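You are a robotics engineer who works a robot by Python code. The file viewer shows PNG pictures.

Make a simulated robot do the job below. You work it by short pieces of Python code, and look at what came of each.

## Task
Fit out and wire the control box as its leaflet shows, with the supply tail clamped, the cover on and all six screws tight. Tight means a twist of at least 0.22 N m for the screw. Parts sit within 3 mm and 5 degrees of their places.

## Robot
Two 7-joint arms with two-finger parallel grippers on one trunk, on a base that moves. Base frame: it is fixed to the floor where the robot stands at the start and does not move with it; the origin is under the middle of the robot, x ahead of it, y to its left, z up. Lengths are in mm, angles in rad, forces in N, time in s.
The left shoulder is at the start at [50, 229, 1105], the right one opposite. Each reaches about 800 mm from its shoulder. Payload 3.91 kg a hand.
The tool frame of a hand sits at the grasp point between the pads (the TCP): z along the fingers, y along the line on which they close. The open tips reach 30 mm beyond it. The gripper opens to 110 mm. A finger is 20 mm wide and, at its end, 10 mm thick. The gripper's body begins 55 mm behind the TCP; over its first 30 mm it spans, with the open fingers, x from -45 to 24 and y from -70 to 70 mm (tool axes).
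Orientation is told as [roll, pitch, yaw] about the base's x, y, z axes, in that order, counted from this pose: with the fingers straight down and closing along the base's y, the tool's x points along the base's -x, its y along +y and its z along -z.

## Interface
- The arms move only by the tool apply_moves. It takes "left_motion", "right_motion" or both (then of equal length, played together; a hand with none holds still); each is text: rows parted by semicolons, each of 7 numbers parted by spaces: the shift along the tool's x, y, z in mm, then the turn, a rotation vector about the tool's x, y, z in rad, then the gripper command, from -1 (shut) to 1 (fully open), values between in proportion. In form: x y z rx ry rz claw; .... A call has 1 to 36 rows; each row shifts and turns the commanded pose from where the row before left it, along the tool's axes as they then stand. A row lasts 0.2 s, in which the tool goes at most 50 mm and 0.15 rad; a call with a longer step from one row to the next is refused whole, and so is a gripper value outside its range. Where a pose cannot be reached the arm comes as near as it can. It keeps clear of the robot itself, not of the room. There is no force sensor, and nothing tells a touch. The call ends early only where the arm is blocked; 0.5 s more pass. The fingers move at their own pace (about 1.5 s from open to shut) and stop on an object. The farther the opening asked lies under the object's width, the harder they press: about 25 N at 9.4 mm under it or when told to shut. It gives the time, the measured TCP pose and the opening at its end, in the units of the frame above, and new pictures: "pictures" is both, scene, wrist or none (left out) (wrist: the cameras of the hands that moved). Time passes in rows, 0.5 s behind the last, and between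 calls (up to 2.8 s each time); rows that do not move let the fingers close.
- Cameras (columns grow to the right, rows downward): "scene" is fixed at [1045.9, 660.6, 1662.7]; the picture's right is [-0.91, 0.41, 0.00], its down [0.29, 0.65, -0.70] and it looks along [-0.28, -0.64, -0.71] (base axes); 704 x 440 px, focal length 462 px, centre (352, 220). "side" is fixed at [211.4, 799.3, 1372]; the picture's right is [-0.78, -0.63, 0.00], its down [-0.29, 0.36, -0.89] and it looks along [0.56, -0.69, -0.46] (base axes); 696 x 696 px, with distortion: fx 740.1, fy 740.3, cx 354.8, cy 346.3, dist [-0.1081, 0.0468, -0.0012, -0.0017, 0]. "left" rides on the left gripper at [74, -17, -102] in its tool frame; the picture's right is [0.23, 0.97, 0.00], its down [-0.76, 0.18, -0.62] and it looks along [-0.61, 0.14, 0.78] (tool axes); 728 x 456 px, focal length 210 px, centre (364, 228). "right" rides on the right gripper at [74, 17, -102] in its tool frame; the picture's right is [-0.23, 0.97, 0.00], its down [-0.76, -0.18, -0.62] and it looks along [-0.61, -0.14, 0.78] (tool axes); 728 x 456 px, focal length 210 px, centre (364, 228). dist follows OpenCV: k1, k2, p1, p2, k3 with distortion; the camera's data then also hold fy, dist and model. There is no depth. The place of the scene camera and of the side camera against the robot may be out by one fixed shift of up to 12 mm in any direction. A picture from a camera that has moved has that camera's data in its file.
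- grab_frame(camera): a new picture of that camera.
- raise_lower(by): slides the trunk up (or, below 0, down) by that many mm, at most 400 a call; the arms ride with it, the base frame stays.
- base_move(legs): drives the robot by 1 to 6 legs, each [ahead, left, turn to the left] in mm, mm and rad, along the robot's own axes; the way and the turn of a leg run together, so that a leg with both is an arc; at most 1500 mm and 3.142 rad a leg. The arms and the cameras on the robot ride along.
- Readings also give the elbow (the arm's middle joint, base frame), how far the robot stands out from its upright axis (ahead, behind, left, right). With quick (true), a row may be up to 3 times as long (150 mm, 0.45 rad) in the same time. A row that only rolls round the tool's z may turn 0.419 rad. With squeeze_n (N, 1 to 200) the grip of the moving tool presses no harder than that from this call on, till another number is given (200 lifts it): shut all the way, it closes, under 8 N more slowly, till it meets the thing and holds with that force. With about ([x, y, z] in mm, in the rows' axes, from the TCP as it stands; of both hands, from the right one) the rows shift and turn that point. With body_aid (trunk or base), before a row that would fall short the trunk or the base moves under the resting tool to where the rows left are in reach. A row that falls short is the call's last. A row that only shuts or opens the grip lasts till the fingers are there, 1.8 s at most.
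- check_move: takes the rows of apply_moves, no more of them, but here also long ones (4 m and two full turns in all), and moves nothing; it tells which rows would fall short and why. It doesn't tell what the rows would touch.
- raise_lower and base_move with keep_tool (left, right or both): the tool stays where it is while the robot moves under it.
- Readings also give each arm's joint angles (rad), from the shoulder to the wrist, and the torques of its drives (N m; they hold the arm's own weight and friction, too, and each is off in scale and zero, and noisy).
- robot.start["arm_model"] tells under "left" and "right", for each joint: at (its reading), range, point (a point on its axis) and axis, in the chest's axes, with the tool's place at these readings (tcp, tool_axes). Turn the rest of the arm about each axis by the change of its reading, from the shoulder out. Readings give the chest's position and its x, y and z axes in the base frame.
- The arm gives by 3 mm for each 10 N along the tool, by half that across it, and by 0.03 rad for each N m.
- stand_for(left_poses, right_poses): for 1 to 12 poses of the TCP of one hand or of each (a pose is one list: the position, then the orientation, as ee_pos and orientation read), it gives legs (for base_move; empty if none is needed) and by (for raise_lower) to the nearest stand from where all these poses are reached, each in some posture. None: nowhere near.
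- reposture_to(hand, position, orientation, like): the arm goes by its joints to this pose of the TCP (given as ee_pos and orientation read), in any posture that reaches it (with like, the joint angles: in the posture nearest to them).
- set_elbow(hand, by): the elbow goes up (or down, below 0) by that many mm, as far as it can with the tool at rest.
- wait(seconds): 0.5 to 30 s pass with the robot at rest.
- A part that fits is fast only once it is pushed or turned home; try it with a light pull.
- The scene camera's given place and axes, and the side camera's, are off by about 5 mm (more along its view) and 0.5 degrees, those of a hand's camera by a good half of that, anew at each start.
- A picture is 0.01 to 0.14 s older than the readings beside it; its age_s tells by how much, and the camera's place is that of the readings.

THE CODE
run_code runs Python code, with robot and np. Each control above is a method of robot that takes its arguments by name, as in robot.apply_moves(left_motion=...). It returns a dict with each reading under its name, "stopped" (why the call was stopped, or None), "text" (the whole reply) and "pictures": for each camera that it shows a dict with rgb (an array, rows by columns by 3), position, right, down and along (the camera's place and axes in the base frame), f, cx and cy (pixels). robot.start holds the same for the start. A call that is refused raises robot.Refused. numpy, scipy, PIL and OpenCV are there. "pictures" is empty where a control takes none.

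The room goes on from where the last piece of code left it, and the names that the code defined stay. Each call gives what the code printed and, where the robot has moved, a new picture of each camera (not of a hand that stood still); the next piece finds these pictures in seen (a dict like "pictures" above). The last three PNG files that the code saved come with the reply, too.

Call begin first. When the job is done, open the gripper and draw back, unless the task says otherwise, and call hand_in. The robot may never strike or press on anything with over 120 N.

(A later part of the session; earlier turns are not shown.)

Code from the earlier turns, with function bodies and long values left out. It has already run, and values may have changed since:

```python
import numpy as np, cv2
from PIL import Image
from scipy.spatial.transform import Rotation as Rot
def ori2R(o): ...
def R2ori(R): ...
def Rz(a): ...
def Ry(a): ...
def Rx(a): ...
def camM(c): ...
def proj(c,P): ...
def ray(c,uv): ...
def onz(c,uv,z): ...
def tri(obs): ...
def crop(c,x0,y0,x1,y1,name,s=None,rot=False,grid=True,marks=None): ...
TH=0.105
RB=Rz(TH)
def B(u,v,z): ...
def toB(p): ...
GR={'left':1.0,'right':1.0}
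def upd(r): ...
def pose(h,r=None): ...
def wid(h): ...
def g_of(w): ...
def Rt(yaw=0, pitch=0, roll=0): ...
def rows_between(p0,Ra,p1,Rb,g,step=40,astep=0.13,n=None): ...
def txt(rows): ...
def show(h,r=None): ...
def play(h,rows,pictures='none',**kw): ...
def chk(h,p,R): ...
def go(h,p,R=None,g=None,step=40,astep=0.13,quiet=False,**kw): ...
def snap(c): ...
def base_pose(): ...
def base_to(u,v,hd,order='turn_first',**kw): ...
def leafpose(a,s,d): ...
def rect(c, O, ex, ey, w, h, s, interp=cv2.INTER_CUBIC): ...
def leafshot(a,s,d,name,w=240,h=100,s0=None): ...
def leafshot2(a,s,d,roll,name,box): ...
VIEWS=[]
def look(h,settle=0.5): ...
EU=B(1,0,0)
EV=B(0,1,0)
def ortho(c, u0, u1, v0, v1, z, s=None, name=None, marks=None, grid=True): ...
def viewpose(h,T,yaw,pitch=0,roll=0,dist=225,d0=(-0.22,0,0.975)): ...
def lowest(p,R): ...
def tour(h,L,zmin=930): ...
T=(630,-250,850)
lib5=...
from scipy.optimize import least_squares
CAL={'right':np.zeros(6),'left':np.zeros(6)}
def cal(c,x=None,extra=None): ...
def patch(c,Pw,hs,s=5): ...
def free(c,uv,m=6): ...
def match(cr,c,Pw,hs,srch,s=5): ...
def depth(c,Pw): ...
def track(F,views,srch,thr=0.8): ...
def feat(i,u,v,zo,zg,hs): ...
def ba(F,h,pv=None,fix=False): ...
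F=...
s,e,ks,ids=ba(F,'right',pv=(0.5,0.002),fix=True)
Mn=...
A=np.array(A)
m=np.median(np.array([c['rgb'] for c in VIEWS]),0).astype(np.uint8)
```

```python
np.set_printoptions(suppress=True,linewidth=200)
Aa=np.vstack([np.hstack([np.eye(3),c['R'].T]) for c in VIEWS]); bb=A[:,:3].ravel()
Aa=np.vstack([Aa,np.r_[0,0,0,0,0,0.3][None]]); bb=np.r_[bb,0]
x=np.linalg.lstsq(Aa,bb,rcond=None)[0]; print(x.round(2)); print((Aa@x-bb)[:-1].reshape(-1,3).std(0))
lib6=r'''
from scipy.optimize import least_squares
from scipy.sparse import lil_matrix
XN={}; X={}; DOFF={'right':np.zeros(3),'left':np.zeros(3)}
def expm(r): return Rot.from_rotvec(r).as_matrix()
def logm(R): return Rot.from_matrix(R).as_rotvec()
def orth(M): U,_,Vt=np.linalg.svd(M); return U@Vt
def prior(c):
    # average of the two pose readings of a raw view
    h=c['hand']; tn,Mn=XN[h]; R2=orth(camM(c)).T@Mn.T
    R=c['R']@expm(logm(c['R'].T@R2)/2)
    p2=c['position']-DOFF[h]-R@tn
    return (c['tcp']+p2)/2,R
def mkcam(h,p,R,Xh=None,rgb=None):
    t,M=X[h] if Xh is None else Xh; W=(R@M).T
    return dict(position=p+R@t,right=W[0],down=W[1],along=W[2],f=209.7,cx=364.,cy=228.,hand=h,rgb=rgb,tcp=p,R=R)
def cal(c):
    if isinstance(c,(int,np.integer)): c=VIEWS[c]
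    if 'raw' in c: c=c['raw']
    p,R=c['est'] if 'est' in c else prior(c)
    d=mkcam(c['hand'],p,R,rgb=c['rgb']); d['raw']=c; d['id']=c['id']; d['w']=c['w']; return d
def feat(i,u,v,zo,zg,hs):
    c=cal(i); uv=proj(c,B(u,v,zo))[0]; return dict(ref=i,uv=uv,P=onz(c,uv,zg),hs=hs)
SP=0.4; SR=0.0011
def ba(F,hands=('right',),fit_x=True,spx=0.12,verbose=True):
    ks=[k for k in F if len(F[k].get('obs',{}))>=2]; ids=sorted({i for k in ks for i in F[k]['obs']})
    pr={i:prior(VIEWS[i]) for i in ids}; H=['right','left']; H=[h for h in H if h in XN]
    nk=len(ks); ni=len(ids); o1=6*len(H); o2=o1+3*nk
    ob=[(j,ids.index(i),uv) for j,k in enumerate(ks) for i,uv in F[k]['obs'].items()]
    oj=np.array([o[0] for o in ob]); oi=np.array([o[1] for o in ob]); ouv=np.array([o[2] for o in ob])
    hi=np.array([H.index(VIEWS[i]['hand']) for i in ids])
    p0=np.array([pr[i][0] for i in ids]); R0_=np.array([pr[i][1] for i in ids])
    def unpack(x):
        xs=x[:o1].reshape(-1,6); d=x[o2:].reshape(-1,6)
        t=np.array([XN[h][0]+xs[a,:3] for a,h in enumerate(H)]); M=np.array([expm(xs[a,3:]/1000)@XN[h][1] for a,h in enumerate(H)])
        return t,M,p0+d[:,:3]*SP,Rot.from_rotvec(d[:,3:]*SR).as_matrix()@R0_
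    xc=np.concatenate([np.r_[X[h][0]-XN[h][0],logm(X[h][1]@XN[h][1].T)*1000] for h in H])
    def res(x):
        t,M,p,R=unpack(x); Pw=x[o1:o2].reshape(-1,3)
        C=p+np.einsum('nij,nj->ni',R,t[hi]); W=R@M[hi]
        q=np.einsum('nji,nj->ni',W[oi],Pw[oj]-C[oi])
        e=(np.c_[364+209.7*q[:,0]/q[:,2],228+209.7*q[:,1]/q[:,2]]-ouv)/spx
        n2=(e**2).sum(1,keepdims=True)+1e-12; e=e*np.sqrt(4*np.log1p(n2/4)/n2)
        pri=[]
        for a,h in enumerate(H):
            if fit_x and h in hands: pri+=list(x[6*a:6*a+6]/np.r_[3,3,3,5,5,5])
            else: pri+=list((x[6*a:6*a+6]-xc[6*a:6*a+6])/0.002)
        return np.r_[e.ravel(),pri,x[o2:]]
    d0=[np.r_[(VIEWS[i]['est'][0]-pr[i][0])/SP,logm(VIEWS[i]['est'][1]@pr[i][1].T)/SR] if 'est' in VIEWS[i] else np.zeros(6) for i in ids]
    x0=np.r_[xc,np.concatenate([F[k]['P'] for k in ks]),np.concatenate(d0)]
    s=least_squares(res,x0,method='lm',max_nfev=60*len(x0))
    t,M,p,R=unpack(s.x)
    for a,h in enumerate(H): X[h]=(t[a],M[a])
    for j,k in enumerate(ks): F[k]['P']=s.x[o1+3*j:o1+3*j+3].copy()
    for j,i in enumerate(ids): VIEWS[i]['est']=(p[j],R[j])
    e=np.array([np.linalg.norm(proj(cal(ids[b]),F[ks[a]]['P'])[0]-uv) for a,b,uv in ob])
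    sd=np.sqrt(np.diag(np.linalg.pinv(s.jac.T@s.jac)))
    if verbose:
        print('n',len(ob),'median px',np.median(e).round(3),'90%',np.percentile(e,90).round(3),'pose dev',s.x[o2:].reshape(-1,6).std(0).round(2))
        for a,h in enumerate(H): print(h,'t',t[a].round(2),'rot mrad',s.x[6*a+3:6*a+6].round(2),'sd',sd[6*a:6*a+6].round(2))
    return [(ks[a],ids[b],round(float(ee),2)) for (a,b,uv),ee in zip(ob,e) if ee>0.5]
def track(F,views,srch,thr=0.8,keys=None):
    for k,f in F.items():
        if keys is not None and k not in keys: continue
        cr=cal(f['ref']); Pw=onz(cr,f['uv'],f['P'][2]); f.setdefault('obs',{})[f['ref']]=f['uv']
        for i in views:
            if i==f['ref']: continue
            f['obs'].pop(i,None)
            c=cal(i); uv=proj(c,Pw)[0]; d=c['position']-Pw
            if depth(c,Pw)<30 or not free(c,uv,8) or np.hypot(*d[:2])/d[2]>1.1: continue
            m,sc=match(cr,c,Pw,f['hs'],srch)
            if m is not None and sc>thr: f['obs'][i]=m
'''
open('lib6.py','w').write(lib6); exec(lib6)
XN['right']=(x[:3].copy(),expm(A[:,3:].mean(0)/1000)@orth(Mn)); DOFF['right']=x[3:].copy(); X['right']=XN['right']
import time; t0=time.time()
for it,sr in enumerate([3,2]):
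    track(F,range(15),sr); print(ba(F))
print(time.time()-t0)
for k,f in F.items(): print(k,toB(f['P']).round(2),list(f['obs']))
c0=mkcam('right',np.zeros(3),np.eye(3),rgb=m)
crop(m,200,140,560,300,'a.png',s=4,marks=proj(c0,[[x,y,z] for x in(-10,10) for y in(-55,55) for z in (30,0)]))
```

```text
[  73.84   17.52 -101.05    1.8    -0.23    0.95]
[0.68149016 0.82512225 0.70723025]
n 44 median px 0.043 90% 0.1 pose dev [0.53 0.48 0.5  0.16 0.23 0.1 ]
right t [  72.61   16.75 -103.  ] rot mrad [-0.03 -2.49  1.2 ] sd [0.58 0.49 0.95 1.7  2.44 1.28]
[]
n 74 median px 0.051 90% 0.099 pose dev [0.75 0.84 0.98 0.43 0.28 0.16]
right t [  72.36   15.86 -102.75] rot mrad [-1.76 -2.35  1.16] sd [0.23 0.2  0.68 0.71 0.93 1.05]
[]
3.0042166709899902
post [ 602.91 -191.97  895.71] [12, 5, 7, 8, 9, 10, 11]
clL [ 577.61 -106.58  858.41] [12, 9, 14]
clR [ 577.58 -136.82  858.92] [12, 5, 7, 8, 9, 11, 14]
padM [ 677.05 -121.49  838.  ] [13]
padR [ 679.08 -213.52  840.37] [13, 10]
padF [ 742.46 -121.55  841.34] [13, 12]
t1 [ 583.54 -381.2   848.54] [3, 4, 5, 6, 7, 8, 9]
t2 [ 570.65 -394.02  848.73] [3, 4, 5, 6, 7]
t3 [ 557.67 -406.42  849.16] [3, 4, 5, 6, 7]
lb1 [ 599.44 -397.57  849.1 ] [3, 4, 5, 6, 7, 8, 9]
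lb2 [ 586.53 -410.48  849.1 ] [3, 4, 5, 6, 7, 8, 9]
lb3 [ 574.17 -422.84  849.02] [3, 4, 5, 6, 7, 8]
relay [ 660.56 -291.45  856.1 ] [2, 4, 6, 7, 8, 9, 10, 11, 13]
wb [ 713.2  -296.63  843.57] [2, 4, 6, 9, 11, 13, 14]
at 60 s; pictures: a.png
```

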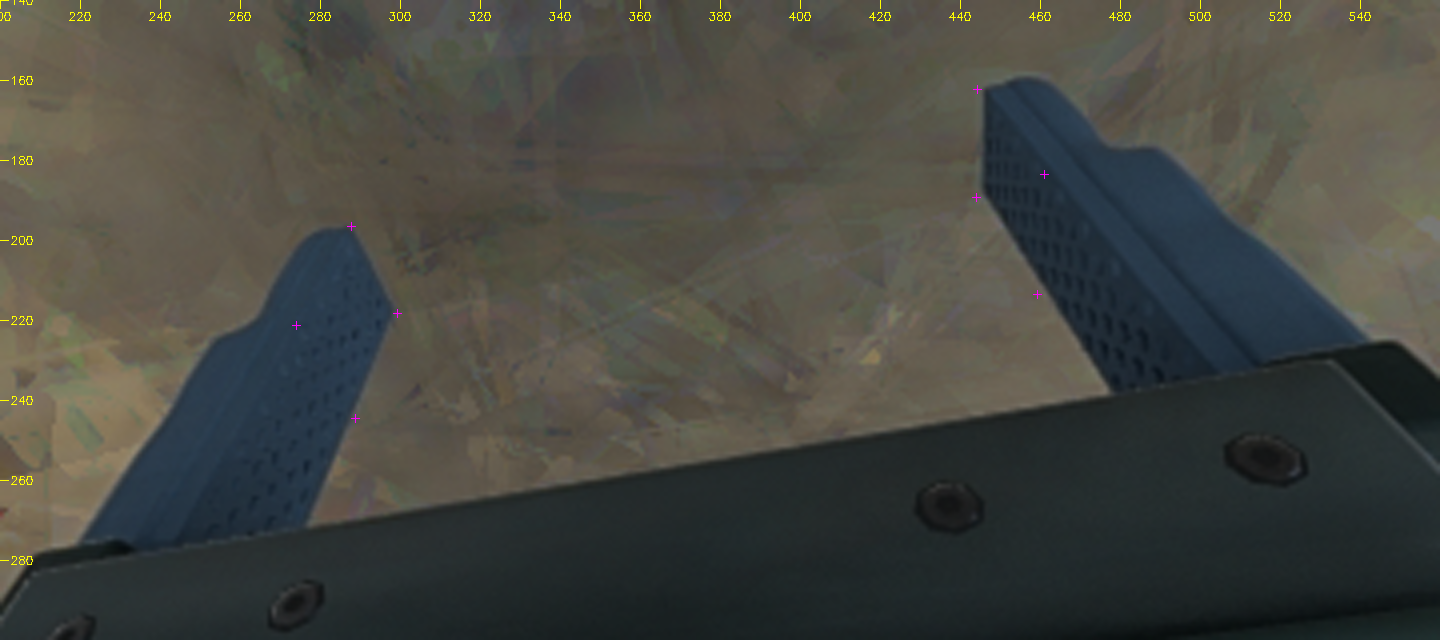

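```python
lib7=r'''
def locate(c,F,srch=2.0,thr=0.8,excl=(),verbose=False):
    raw=c['raw'] if 'raw' in c else c; raw.pop('est',None); p0,R0_=prior(raw); h=raw['hand']
    for it in range(2):
        cc=cal(raw); ob=[]
        for k,f in F.items():
            if k in excl or f.get('dead') or len(f.get('obs',{}))<2: continue
            Pw=f['P']; d=cc['position']-Pw
            if depth(cc,Pw)<30 or not free(cc,proj(cc,Pw)[0],8) or np.hypot(*d[:2])/d[2]>1.2: continue
            # template: the stored view that looks from the most alike direction
            best=min((i for i in f['obs'] if i!=raw['id']),key=lambda i:-(lambda e:e@d/np.linalg.norm(e))(cal(i)['position']-Pw))
            cr=cal(best); Q=onz(cr,f['obs'][best],Pw[2])
            m,sc=match(cr,cc,Q,f['hs'],srch if it==0 else 1.2)
            if m is not None and sc>thr: ob.append((k,Pw,m))
        if not ob: print('   locate: no landmarks'); return cal(raw)
        PW=np.array([o[1] for o in ob]); UV=np.array([o[2] for o in ob])
        def res(x):
            e=(proj(mkcam(h,p0+x[:3]*SP,expm(x[3:]*SR)@R0_),PW)-UV)/0.15
            n2=(e**2).sum(1,keepdims=True)+1e-12; e=e*np.sqrt(4*np.log1p(n2/4)/n2)
            return np.r_[e.ravel(),x]
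        def res0(x): return np.r_[((proj(mkcam(h,p0+x[:3]*SP,expm(x[3:]*SR)@R0_),PW)-UV)/0.3).ravel(),x]
        x=least_squares(res0,np.zeros(6),loss='soft_l1').x; x=least_squares(res,x).x
        raw['est']=(p0+x[:3]*SP,expm(x[3:]*SR)@R0_)
    cc=cal(raw); e=np.linalg.norm(proj(cc,PW)-UV,axis=1); raw['lm']={o[0]:o[2] for o,ee in zip(ob,e) if ee<0.6}
    cc['info']='lm %d/%d med %.2f dev %s'%((e<0.6).sum(),len(e),np.median(e),toB(x[:3]*SP).round(2))
    if verbose: print([(o[0],round(ee,2)) for o,ee in zip(ob,e)])
    return cc
def see(h,settle=0.5,quiet=False,**kw):
    c=locate(look(h,settle),F,**kw)
    if not quiet: print('view',c['id'],'tcp',toB(c['tcp']).round(2),'ori',R2ori(RB.T@c['R']).round(4),'w',c['w'],c.get('info',''))
    return c
def nudge(h,d,rv=(0,0,0),g=None,n=1,**kw):
    # relative move, shift d and turn rv in bench axes
    _,R=pose(h); g=GR[h] if g is None else g
    R1=expm(RB@np.array(rv,float))@R
    return play(h,rows_between(np.zeros(3),R,RB@np.array(d,float),R1,g,n=max(n,int(np.ceil(np.linalg.norm(d)/45)),int(np.ceil(np.linalg.norm(rv)/0.14)))),**kw)
def autofeat(F,ref,box,views,zr,tag,hs=5,n=25,mind=12):
    u0,u1,v0,v1=box; cr=cal(ref); zo=np.mean(zr); s=4
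    im=cv2.cvtColor(ortho(cr,u0,u1,v0,v1,zo,s=s,grid=False),cv2.COLOR_RGB2GRAY)
    pts=cv2.goodFeaturesToTrack(cv2.GaussianBlur(im,(0,0),2),n*2,0.01,mind*s,blockSize=15); new=[]
    for x,y in pts[:,0]:
        uv=proj(cr,B(u1-(y+.5)/s,v1-(x+.5)/s,zo))[0]
        if not free(cr,uv,14): continue
        best=(0,0)
        for z in np.arange(zr[0],zr[1],1.0):
            Pw=onz(cr,uv,z); T=patch(cr,Pw,hs,3); sc=[]
            for i in views:
                if i==ref: continue
                c=cal(i); d=c['position']-Pw
                if depth(c,Pw)<30 or not free(c,proj(c,Pw)[0],10) or np.hypot(*d[:2])/d[2]>1.1: continue
                sc.append(float(cv2.matchTemplate(patch(c,Pw,hs+0.67,3),T,cv2.TM_CCOEFF_NORMED).max()))
            if len(sc)>=2 and np.mean(sorted(sc)[len(sc)//3:])>best[0]: best=(np.mean(sorted(sc)[len(sc)//3:]),z)
        if best[0]>0.8:
            Pw=onz(cr,uv,best[1])
            if any(np.linalg.norm(f['P']-Pw)<6 for f in F.values() if not f.get('dead')): continue
            k='%s%d_%d'%(tag,ref,len(new)); F[k]=dict(ref=ref,uv=uv,P=Pw,hs=hs); new.append(k)
        if len(new)>=n: break
    return new
'''
open('lib7.py','w').write(lib7); exec(lib7)
go('right',B(640,-130,950),Rt(0,0))
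c=see('right'); last=c
for d in [(1,0,0),(1,0,0),(-1,0,0),(0,0.5,0),(0,0.5,0),(0,-1,0),(0,0,-10),(0,0,10),(-15,10,0)]:
    nudge('right',d); c=see('right',quiet=True); print(d,toB(c['tcp']-last['tcp']).round(2),(logm(c['R']@last['R'].T)*1000).round(1),toB(c['raw']['tcp']-last['raw']['tcp']).round(2),c.get('info')); last=c
```

```text
right uvz [ 640.3 -130.2  950.1] ori [-0.002 -0.007 -0.002] w 109.9 q [-0.86  2.36  0.75  1.87 -1.17  1.2  -1.42] el [ 660. -411. 1247.] t 62.2 stop None
   err [ 0.3 -0.2  0.1] [-0.001 -0.007 -0.002]
view 15 tcp [ 640.18 -130.59  950.6 ] ori [-0.001  -0.006  -0.0031] w 109.9 lm 4/4 med 0.09 dev [-0.16 -0.2   0.56]
(1, 0, 0) [ 1.37  0.38 -0.03] [-0.3 -0.4  0.6] [0.06 0.6  0.4 ] lm 4/4 med 0.09 dev [ 0.13 -0.33  0.21]
(1, 0, 0) [ 0.83 -0.55  0.14] [ 0.8  0.  -0.4] [ 2.11 -1.93  0.1 ] lm 4/4 med 0.06 dev [ 0.65 -0.1  -0.04]
(-1, 0, 0) [-0.04 -0.   -0.  ] [0.  0.1 0. ] [-0.11 -0.09  0.  ] lm 4/4 med 0.08 dev [ 0.66 -0.06  0.01]
(0, 0.5, 0) [-0.86  0.46 -0.15] [0.  0.3 0.6] [-0.32  1.74 -0.6 ] lm 4/4 med 0.09 dev [-0.15  0.38 -0.04]
(0, 0.5, 0) [0.53 0.93 0.07] [ 0.1  0.1 -0.1] [-0.05  0.51  1.1 ] lm 4/4 med 0.07 dev [-0.49 -0.15 -0.17]
(0, -1, 0) [-0.55 -0.85  0.05] [-0.6 -0.2 -0.2] [-0.56 -0.54 -0.6 ] lm 4/4 med 0.09 dev [-0.1  -0.29 -0.28]
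(0, 0, -10) [  0.     0.08 -10.1 ] [ 0.7  0.4 -0.2] [ -0.79   0.18 -10.  ] lm 4/4 med 0.10 dev [ 0.42 -0.29 -0.01]
(0, 0, 10) [ 0.1  -0.07 10.11] [0.6 0.1 0.1] [ 0.7  -0.98 10.6 ] lm 4/4 med 0.11 dev [0.39 0.6  0.22]
(-15, 10, 0) [-15.02   9.85  -0.03] [-0.8 -1.3  0.5] [-14.66  10.7   -1.2 ] lm 4/4 med 0.10 dev [0.07 0.03 0.18]
at 71 s; pictures: scene, right, side
```

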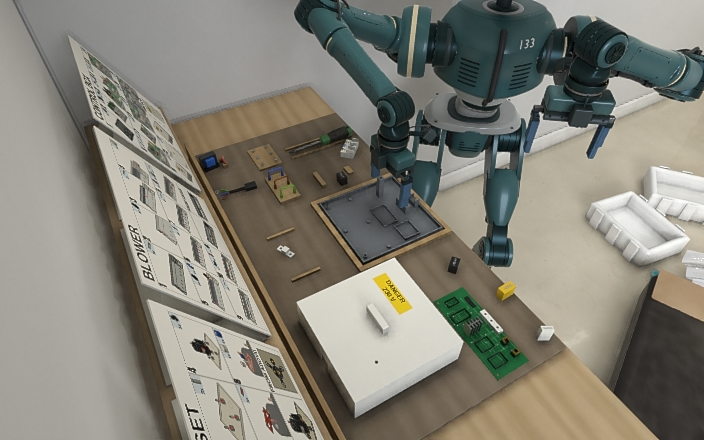

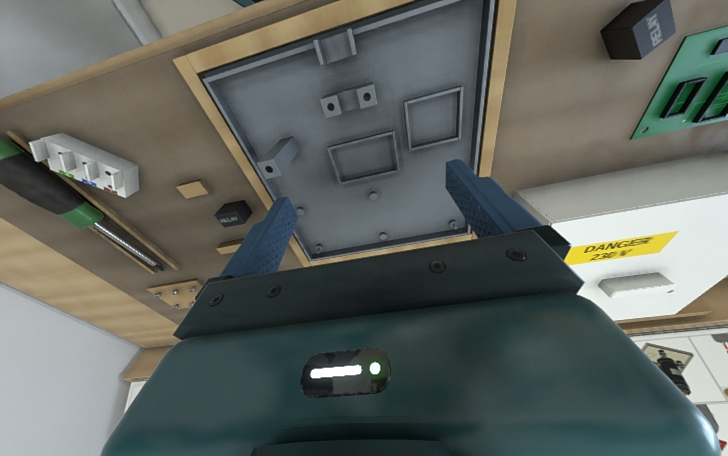

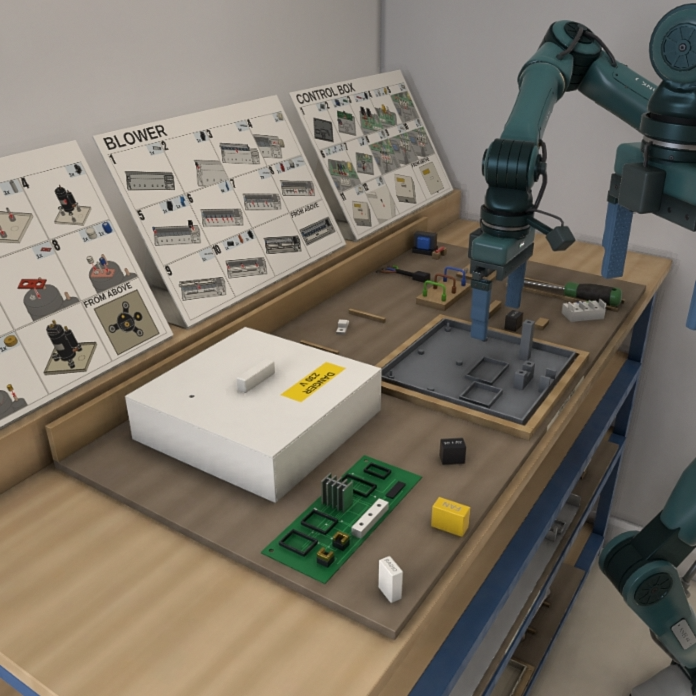

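```python
tv=[8,9,10,11,12,13,14,15,24]
t0=time.time()
new=autofeat(F,15,(525,775,-250,8),tv,(834,862),'tr',n=22)
new+=autofeat(F,13,(610,775,-250,8),tv,(834,852),'tr',n=12)
print(time.time()-t0,len(new))
for sr in (2,1.5):
    track(F,list(range(16))+[24],sr,thr=0.85); bad=ba(F)
print(bad)
for k,f in F.items(): print(k,toB(f['P']).round(1),len(f['obs']))
ortho(cal(24),520,700,-240,0,842,name='a.png',marks=[toB(onz(cal(24),proj(cal(24),f['P'])[0],842)) for f in F.values()])
```

```text
7.74049711227417 16
n 149 median px 0.067 90% 0.132 pose dev [0.77 0.84 1.04 0.47 0.38 0.29]
right t [  72.6    15.83 -102.59] rot mrad [-1.82 -3.53  1.09] sd [0.18 0.18 0.67 0.6  0.67 0.93]
n 150 median px 0.064 90% 0.143 pose dev [0.79 0.84 1.1  0.45 0.38 0.32]
right t [  72.67   15.78 -102.53] rot mrad [-2.   -3.85  1.09] sd [0.18 0.18 0.67 0.57 0.64 0.93]
[('tr13_2', 14, 1.11)]
post [ 602.9 -191.9  895.5] 9
clL [ 577.6 -106.7  858.8] 5
clR [ 577.6 -136.8  858.8] 9
padM [ 677.  -121.5  838. ] 1
padR [ 679.  -213.7  839.4] 2
padF [ 742.4 -121.4  841.5] 1
t1 [ 583.5 -381.3  848.6] 6
t2 [ 570.6 -394.   848.7] 5
t3 [ 557.6 -406.4  849.2] 5
lb1 [ 599.4 -397.6  849.1] 7
lb2 [ 586.5 -410.5  849.1] 7
lb3 [ 574.1 -422.8  849.1] 6
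relay [ 660.6 -291.5  855.8] 9
wb [ 713.2 -296.6  843.4] 7
tr15_0 [ 533.5 -236.2  842.8] 8
tr15_1 [594.4 -30.7 842.2] 4
tr15_2 [630.9 -30.5 841.8] 4
tr15_3 [631.  -72.8 842.5] 5
tr15_4 [ 651.5 -151.9  840. ] 5
tr15_5 [592.7 -74.1 840.9] 3
tr15_6 [616.3 -91.3 840.4] 5
tr15_7 [650.7 -91.4 840.8] 6
tr15_8 [ 549.9 -133.8  858.9] 3
tr15_9 [ 743.3 -213.9  848.4] 6
tr15_10 [ 616.8 -152.3  840.1] 3
tr15_11 [ 739.1 -211.4  836.5] 5
tr15_12 [ 748.2 -126.   841.3] 5
tr13_0 [ 762.4 -236.2  842.6] 5
tr13_1 [681.  -32.8 840.2] 2
tr13_2 [ 752.5 -223.9  846.1] 4
at 71 s; pictures: a.png
```

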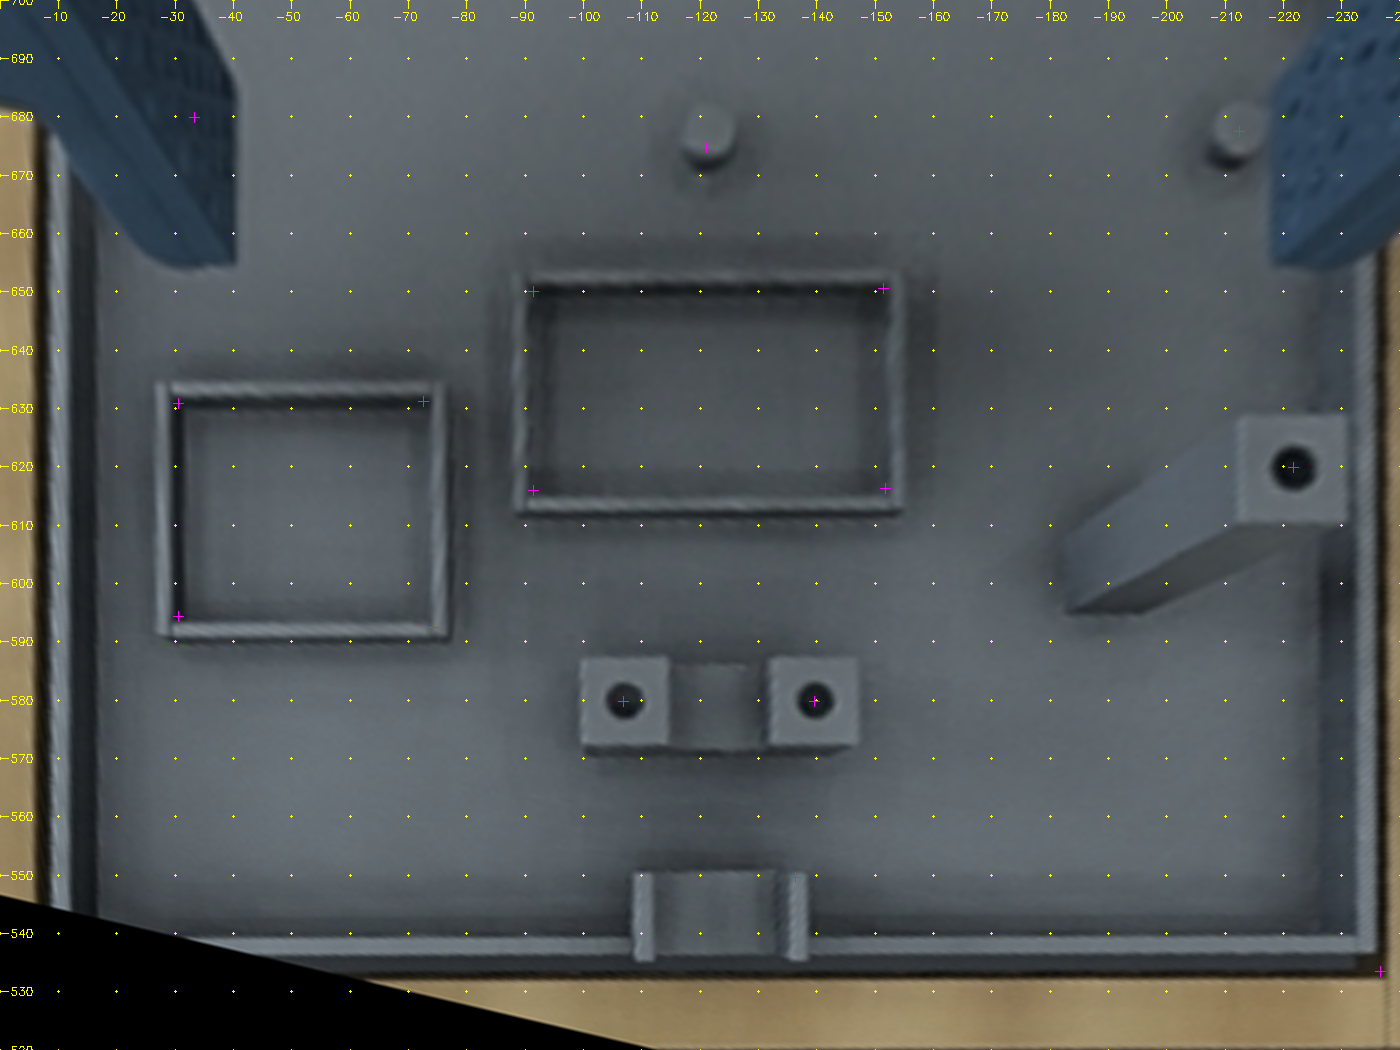

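```python
lib8=r'''
EZ=np.array([0,0,1.])
def elev(c,O,ang,a0,a1,z0,z1,s=None,name=None,lines=()):
    # vertical plane through bench point O=(u,v), horizontal axis a at angle ang (0 = +u, pi/2 = +v); a grows to the right
    ea=B(np.cos(ang),np.sin(ang),0)
    if s is None: s=min(1400/(a1-a0),900/(z1-z0))
    im=rect(c,B(O[0],O[1],z1)+ea*a0,ea,-EZ,a1-a0,z1-z0,s).copy()
    st=5 if s>=8 else 10
    for a in range(int(-(-a0//st)*st),int(a1)+1,st):
        x=int((a-a0)*s); cv2.putText(im,str(a),(x-10,12),0,0.38,(255,255,0),1)
        for z in range(int(-(-z0//st)*st),int(z1)+1,st): cv2.circle(im,(x,int((z1-z)*s)),1,(255,255,0),-1)
    for z in range(int(-(-z0//st)*st),int(z1)+1,st): cv2.putText(im,str(z),(2,int((z1-z)*s)+4),0,0.38,(255,255,0),1)
    if name: Image.fromarray(im).save(name)
    return im
def boost(im,lo=1,hi=99.5,gam=1.0):
    m=im.sum(2)>0; a,b=np.percentile(im[m],[lo,hi]); return (np.clip((im.astype(float)-a)/(b-a),0,1)**gam*255).astype(np.uint8)
def bright(c,k=2.0,gam=0.7):
    d=dict(c); d['rgb']=(np.clip((c['rgb']/255.*k),0,1)**gam*255).astype(np.uint8); return d
def sheet(ims,name,cols=None):
    cols=cols or len(ims); H=max(i.shape[0] for i in ims); W=max(i.shape[1] for i in ims); rows=-(-len(ims)//cols)
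    o=np.zeros((rows*(H+4),cols*(W+4),3),np.uint8)
    for j,i in enumerate(ims): o[(j//cols)*(H+4):][:i.shape[0],(j%cols)*(W+4):][:,:i.shape[1]]=i
    Image.fromarray(o).save(name)
def boxedges(ctr,half,R):
    # ctr: centre (world), half sizes, R axes
    V=np.array([[x,y,z] for x in(-1,1) for y in(-1,1) for z in(-1,1)])*np.array(half)
    V=V@R.T+ctr
    return [(V[i],V[j]) for i in range(8) for j in range(i) if bin(i^j).count('1')==1]
def bbox(u,v,z0,z1,lu,lv,ang=0): return boxedges(B(u,v,(z0+z1)/2),(lu/2,lv/2,(z1-z0)/2),Rz(TH+ang))
def ring(ctr,r,R=np.eye(3),n=20):
    V=[ctr+R@np.array([r*np.cos(a),r*np.sin(a),0]) for a in np.linspace(0,2*np.pi,n+1)]; return list(zip(V[:-1],V[1:]))
def vcam(c,Pw,size,px=700,up=None):
    # a virtual, narrow camera at the same place that looks straight at Pw; size = field in mm there
    a=Pw-c['position']; D=np.linalg.norm(a); a=a/D
    up=(c['R']@np.array([-1.,0,0])) if up is None else up
    r=np.cross(a,up); r/=np.linalg.norm(r); d=np.cross(a,r)
    v=dict(position=c['position'],right=r,down=d,along=a,f=px*D/size,cx=px/2,cy=px/2)
    v['rgb']=rect(c,Pw-r*size/2-d*size/2,r,d,size,size,px/size).copy(); return v
def zoom(c,Pw,size,edges=(),px=700,name=None,marks=(),up=None,dash=True):
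    v=vcam(c,np.array(Pw,float),size,px,up); im=v['rgb']
    cols=[(255,0,255),(0,255,255),(255,255,0),(255,80,0)]
    if len(edges) and not isinstance(edges[0],list): edges=[list(edges)]
    for k,E in enumerate(edges):
        for a,b in E:
            q=proj(v,[a,b])-0.5
            if dash:
                n=max(1,int(np.linalg.norm(q[1]-q[0])/7))
                for t in np.linspace(0,1,n+1): 
                    x,y=q[0]+(q[1]-q[0])*t
                    if 0<=x<px-1 and 0<=y<px-1: im[int(round(y)),int(round(x))]=cols[k%4]; im[int(round(y)),min(int(round(x))+1,px-1)]=cols[k%4]
            else: cv2.line(im,tuple((q[0]*16).astype(int)),tuple((q[1]*16).astype(int)),cols[k%4],1,cv2.LINE_AA,4)
    for m in marks: cv2.drawMarker(im,tuple(np.round(proj(v,m)[0]-0.5).astype(int)),(255,0,0),cv2.MARKER_CROSS,13,1)
    if name: Image.fromarray(im).save(name)
    return im
TU,TV=647.8,-121.75
'''
open('lib8.py','w').write(lib8); exec(lib8)
c=bright(cal(24),1.6,0.9)
a=elev(c,(596.4,-191.9),-np.pi/2,-20,20,828,902,s=10)
c=bright(cal(13),1.6,0.9)
b=elev(cal(2),(709,-297),0,-25,25,825,860,s=10)
# mat height by plane sweep over the wooden bar's foot and mat edges
sheet([a,elev(bright(cal(24),1.6,.9),(632.3,-51.75),-np.pi/2,-30,30,828,852,s=14)],'a.png')
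sheet([ortho(bright(cal(i),1.5,.9),690,730,-365,-285,833.5,s=8) for i in (2,4,6,9,13,14)],'b.png',cols=2)
```

```text
at 71 s; pictures: a.png, b.png
```

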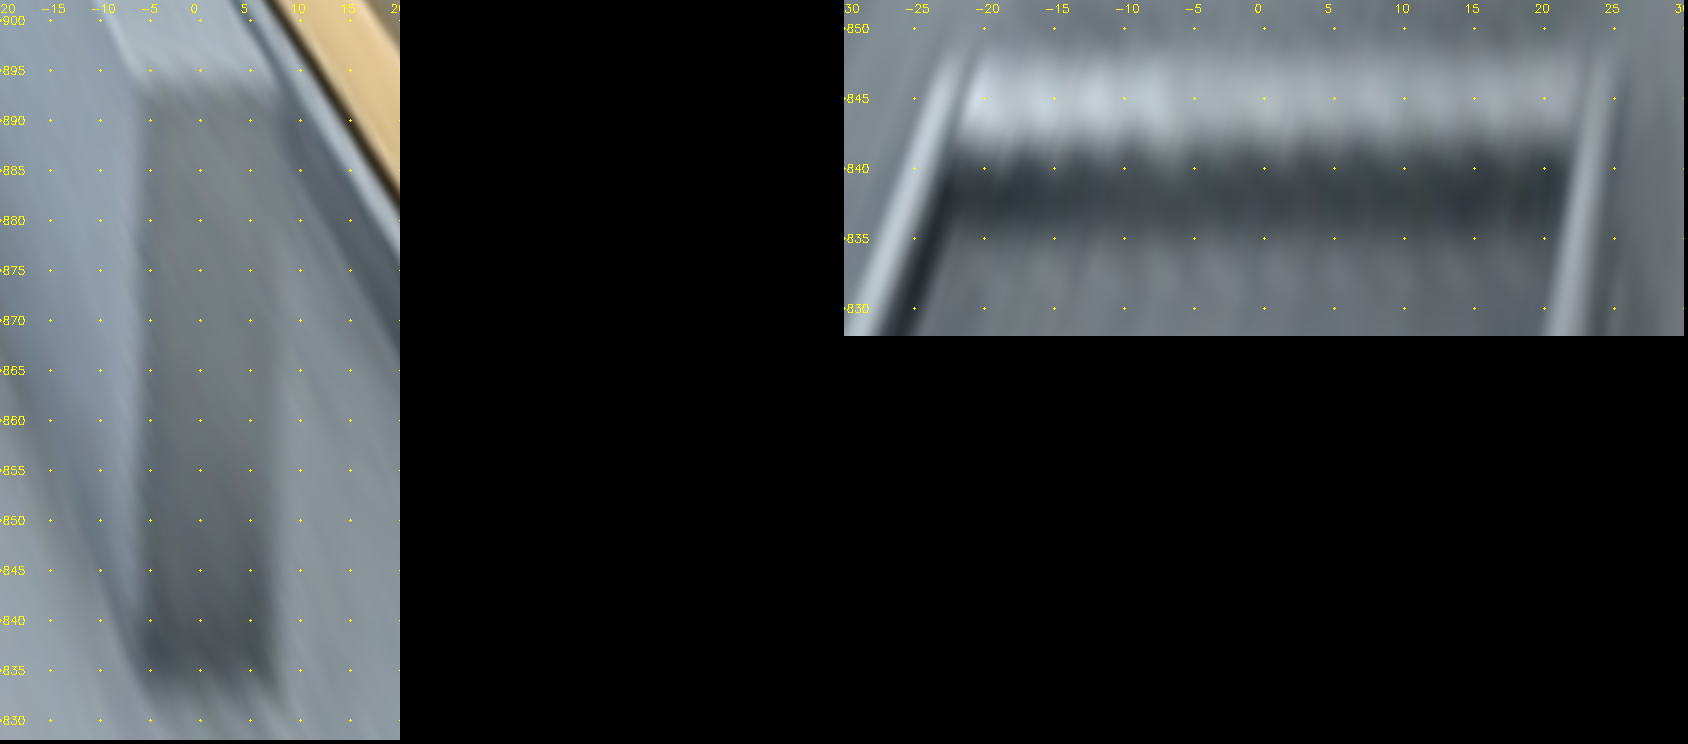

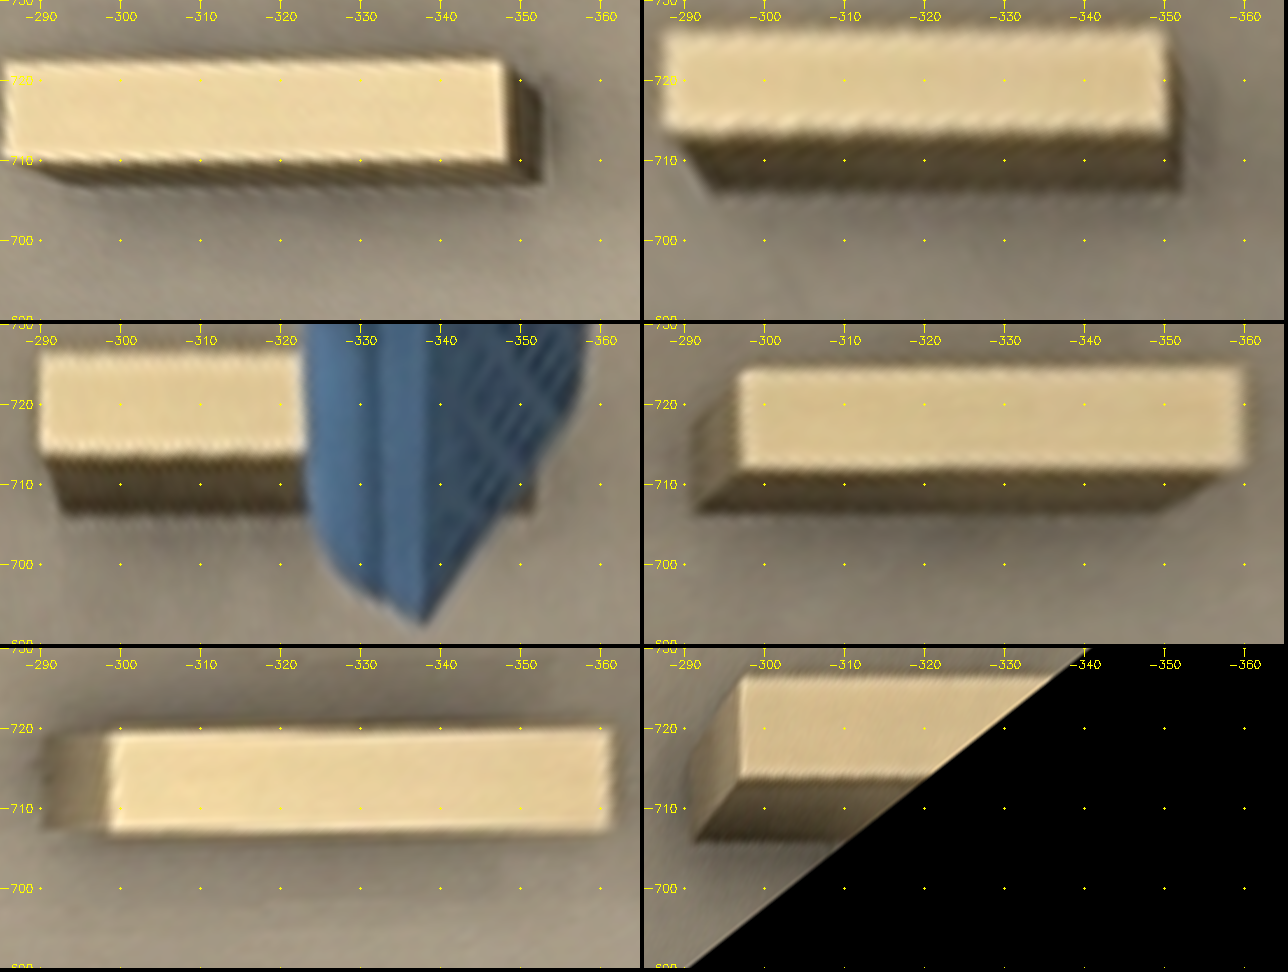

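```python
ZM=831.5
go('right',B(760,-330,985),Rt(0,0),g=g_of(56),quiet=True)
go('right',B(915,-510,950),Rt(-1.3,0),quiet=True); cA=see('right'); show('right')
go('right',B(900,-525,935),Rt(0,0),quiet=True); cB=see('right')
go('right',B(948,-525,945),Rt(0,0),quiet=True); cC=see('right'); show('right')
T=B(935,-525,850)
sheet([zoom(bright(c,1.8,.8),T,110,px=600) for c in (cA,cB,cC,cal(0))],'a.png',cols=2)
```

```text
locate: no landmarks
view 25 tcp [ 916.21 -510.68  951.78] ori [-0.0012 -0.0047 -1.3011] w 55.8 
right uvz [ 916.7 -511.5  951. ] ori [-0.001 -0.005 -1.301] w 55.8 q [-0.35  1.52  0.56  1.1  -1.72  1.74 -1.44] el [ 635. -609. 1092.] t 76.2 stop None
   locate: no landmarks
view 26 tcp [ 898.22 -524.45  933.81] ori [0.0013 0.0008 0.0011] w 55.8 
   locate: no landmarks
view 27 tcp [ 948.84 -524.27  946.62] ori [0.0023 0.0002 0.0005] w 55.8 
right uvz [ 948.  -524.2  946.5] ori [0.003 0.001 0.   ] w 55.8 q [-0.58  1.75  0.39  0.83 -1.33  1.52 -2.9 ] el [ 649. -578. 1146.] t 80.7 stop None
at 81 s; pictures: scene, right, side, a.png
```

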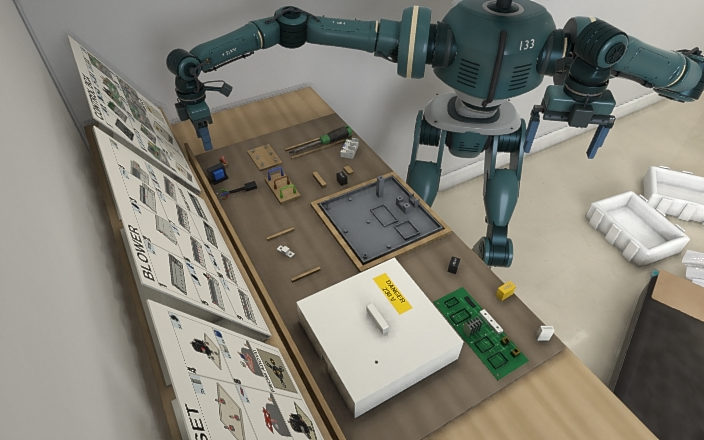

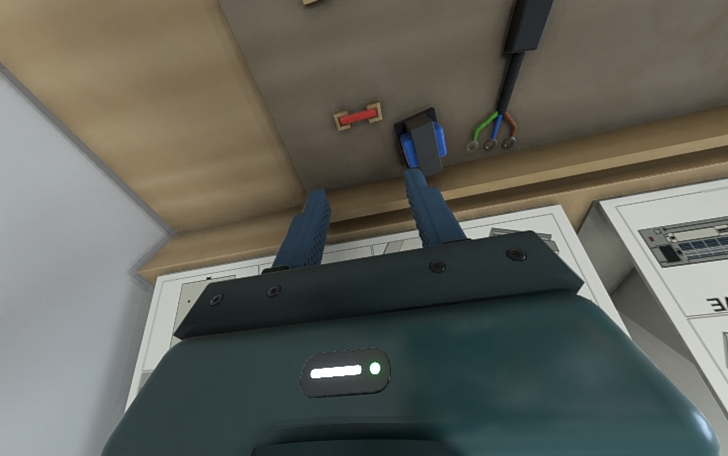

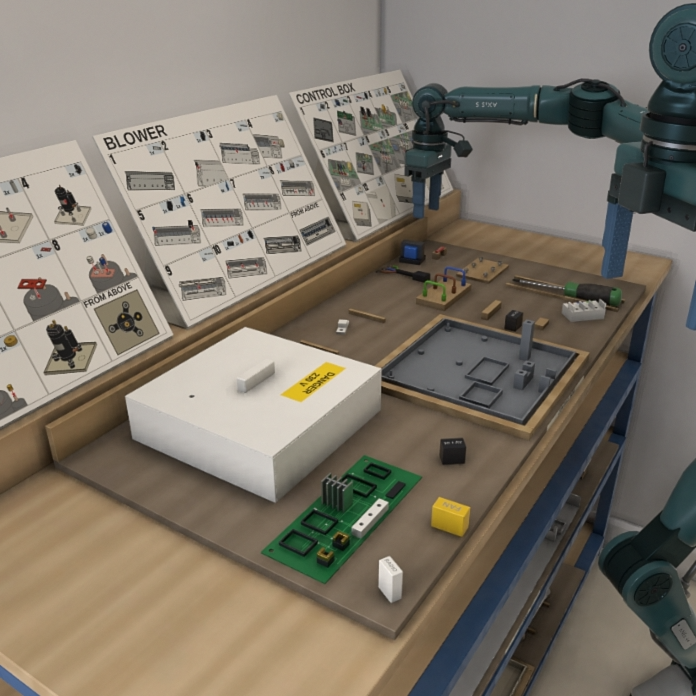

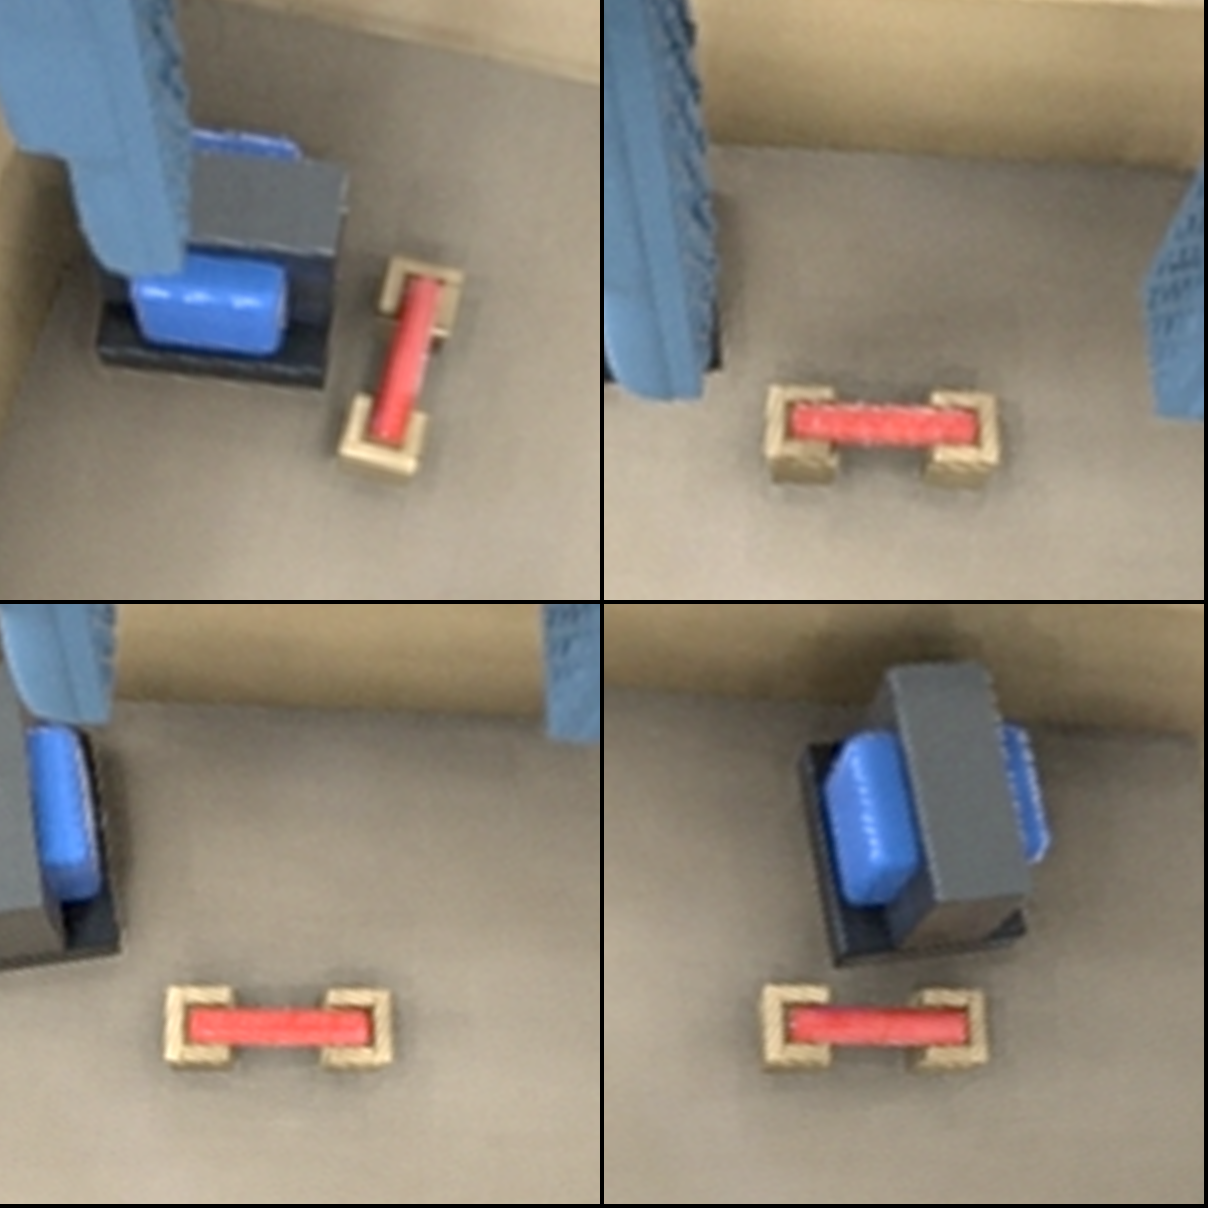

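```python
go('right',B(955,-470,945),Rt(0,0),quiet=True); cD=see('right')
go('right',B(945,-455,945),Rt(-1.43,0),quiet=True); cE=see('right')
T=B(948,-465,850)
ims=[zoom(bright(c,1.8,.8),T,90,px=700) for c in (cD,cE)]
sheet(ims,'a.png',cols=2)
sheet([ortho(bright(c,1.8,.8),915,995,-505,-425,868,s=8) for c in (cD,cE,cC)],'b.png',cols=3)
```

```text
locate: no landmarks
view 28 tcp [ 955.22 -470.16  944.57] ori [-0.0018  0.0012  0.0005] w 55.8 
   locate: no landmarks
view 29 tcp [ 946.69 -453.49  944.59] ori [ 0.0028 -0.007  -1.4236] w 55.8
at 85 s; pictures: scene, right, side, a.png, b.png
```

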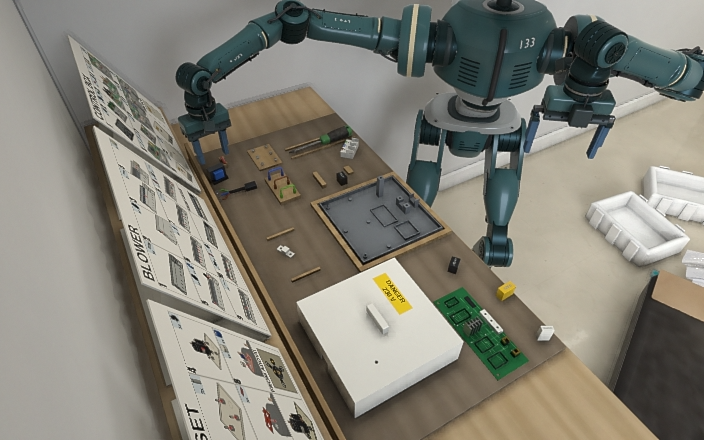

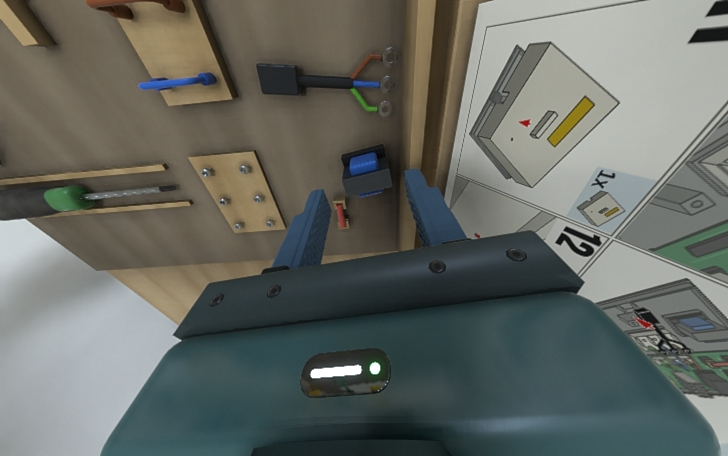

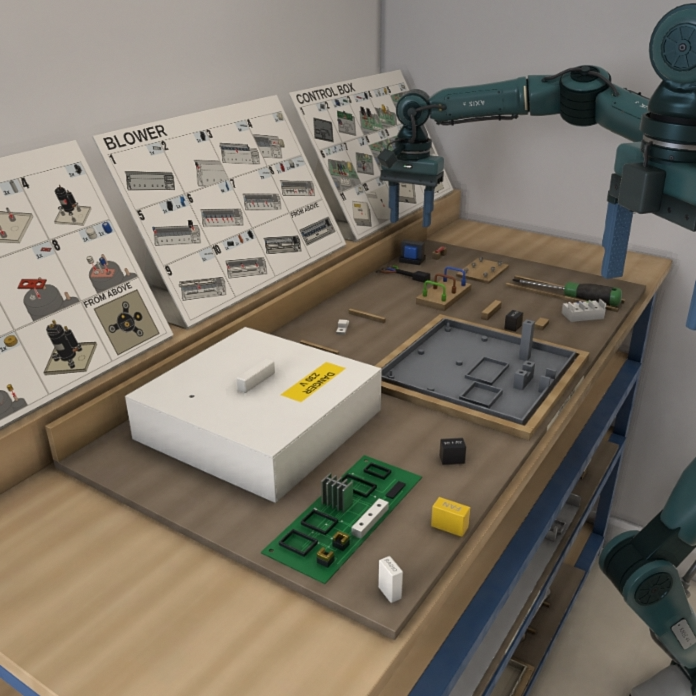

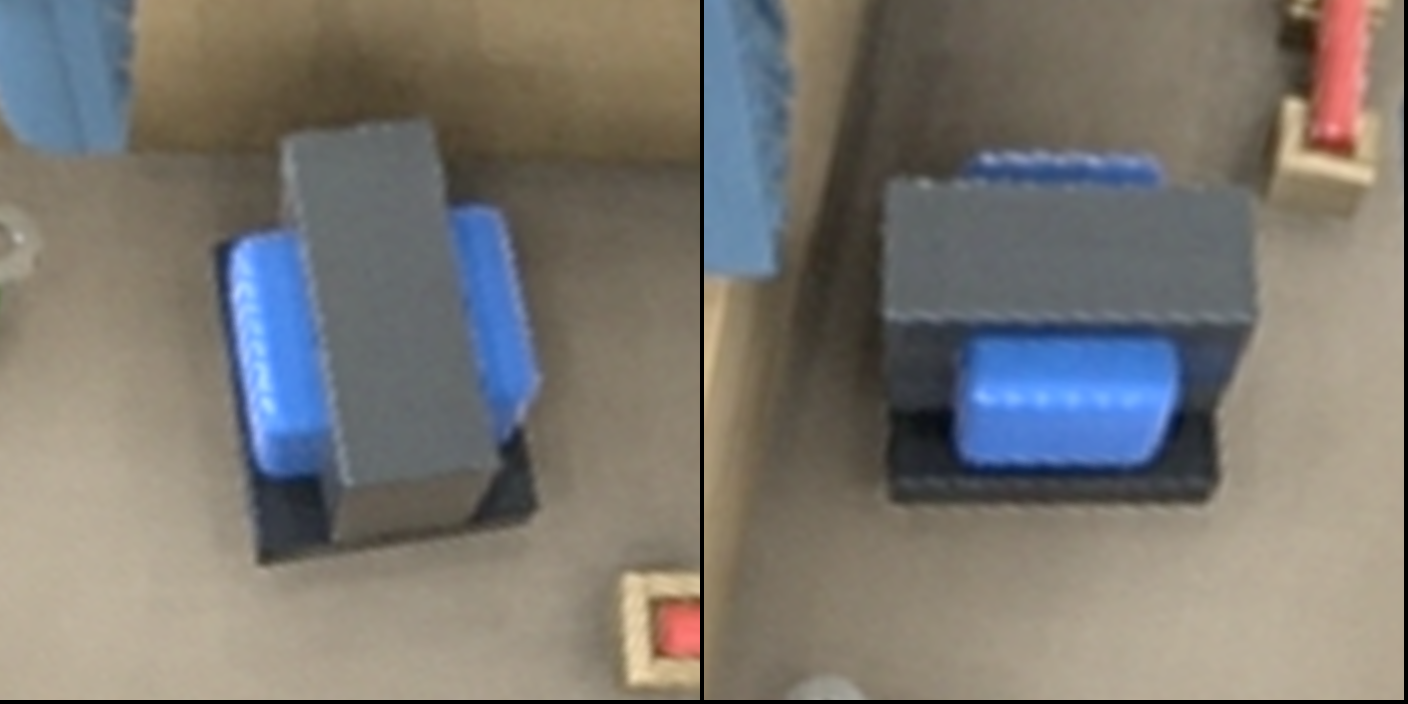

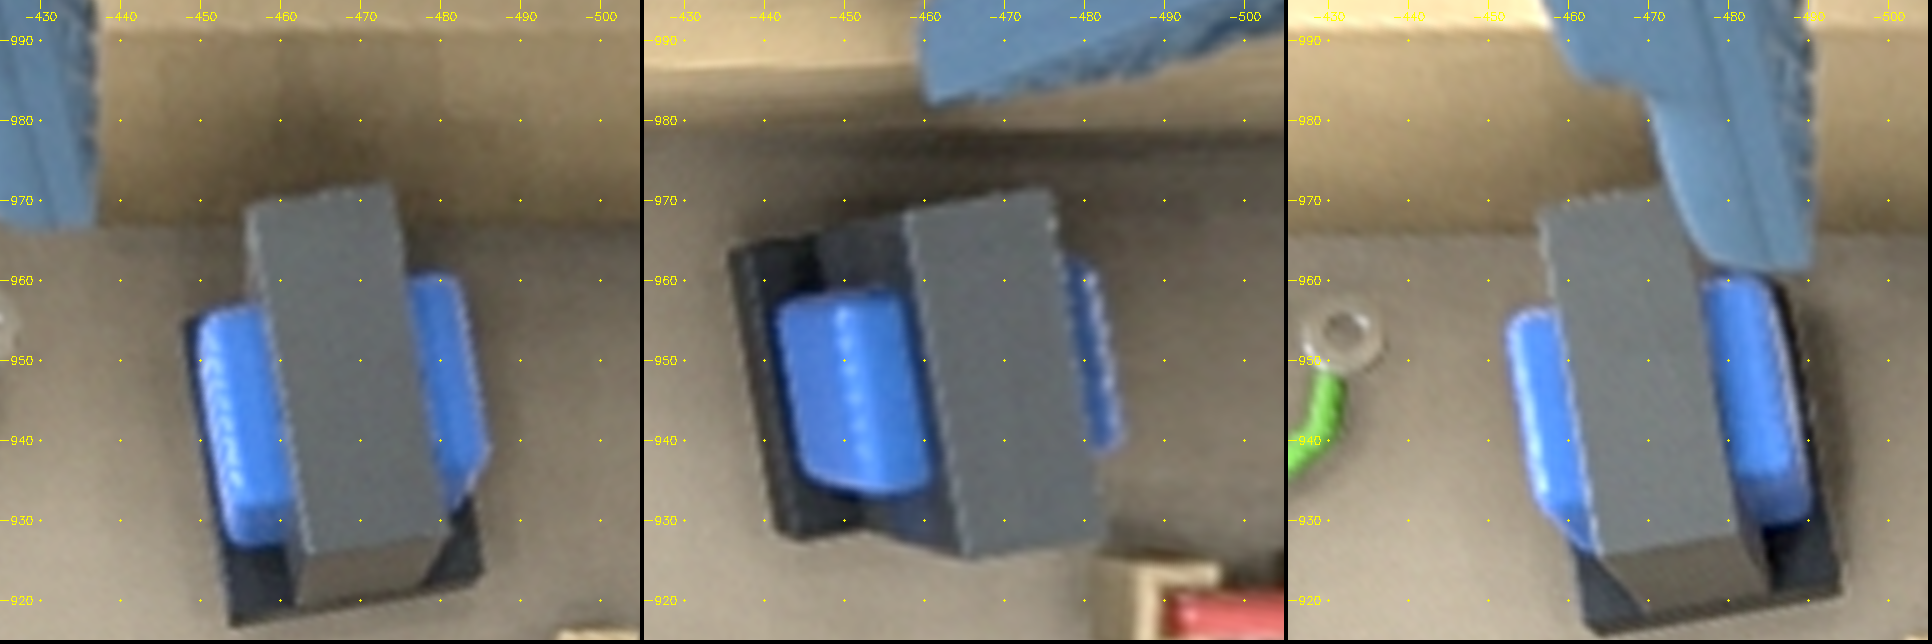

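```python
p=B(948,-468.2,912); R=Rt(0.168)
print(chk('right',p,R)['text']); 
go('right',p+EZ*25,R,quiet=True); show('right')
print(chk('right',B(948,-468.2,874),R)['text'])
go('right',p,R,quiet=True)
c=see('right'); show('right')
def trafo(u,v,z,a): return bbox(u,v,z,z+40,44,18,a)+bbox(u,v,z,z+5,44,38,a)
zoom(bright(c,1.8,.8),B(948,-468,852),90,trafo(948,-468.2,ZM,0.168),px=900,name='a.png');
```

```text
every row is in reach
right uvz [ 947.1 -468.1  935.2] ori [0.008 0.002 0.165] w 55.8 q [-0.73  1.82  0.43  0.9  -1.22  1.45 -2.95] el [ 661. -556. 1155.] t 88.2 stop None
every row is in reach
   locate: no landmarks
view 30 tcp [ 947.34 -470.25  914.24] ori [-0.0056  0.0017  0.1638] w 55.8 
right uvz [ 947.1 -470.5  914. ] ori [-0.006  0.002  0.164] w 55.8 q [-0.8   1.82  0.43  0.9  -1.19  1.38 -2.96] el [ 662. -554. 1152.] t 89.4 stop None
at 89 s; pictures: scene, right, side, a.png
```

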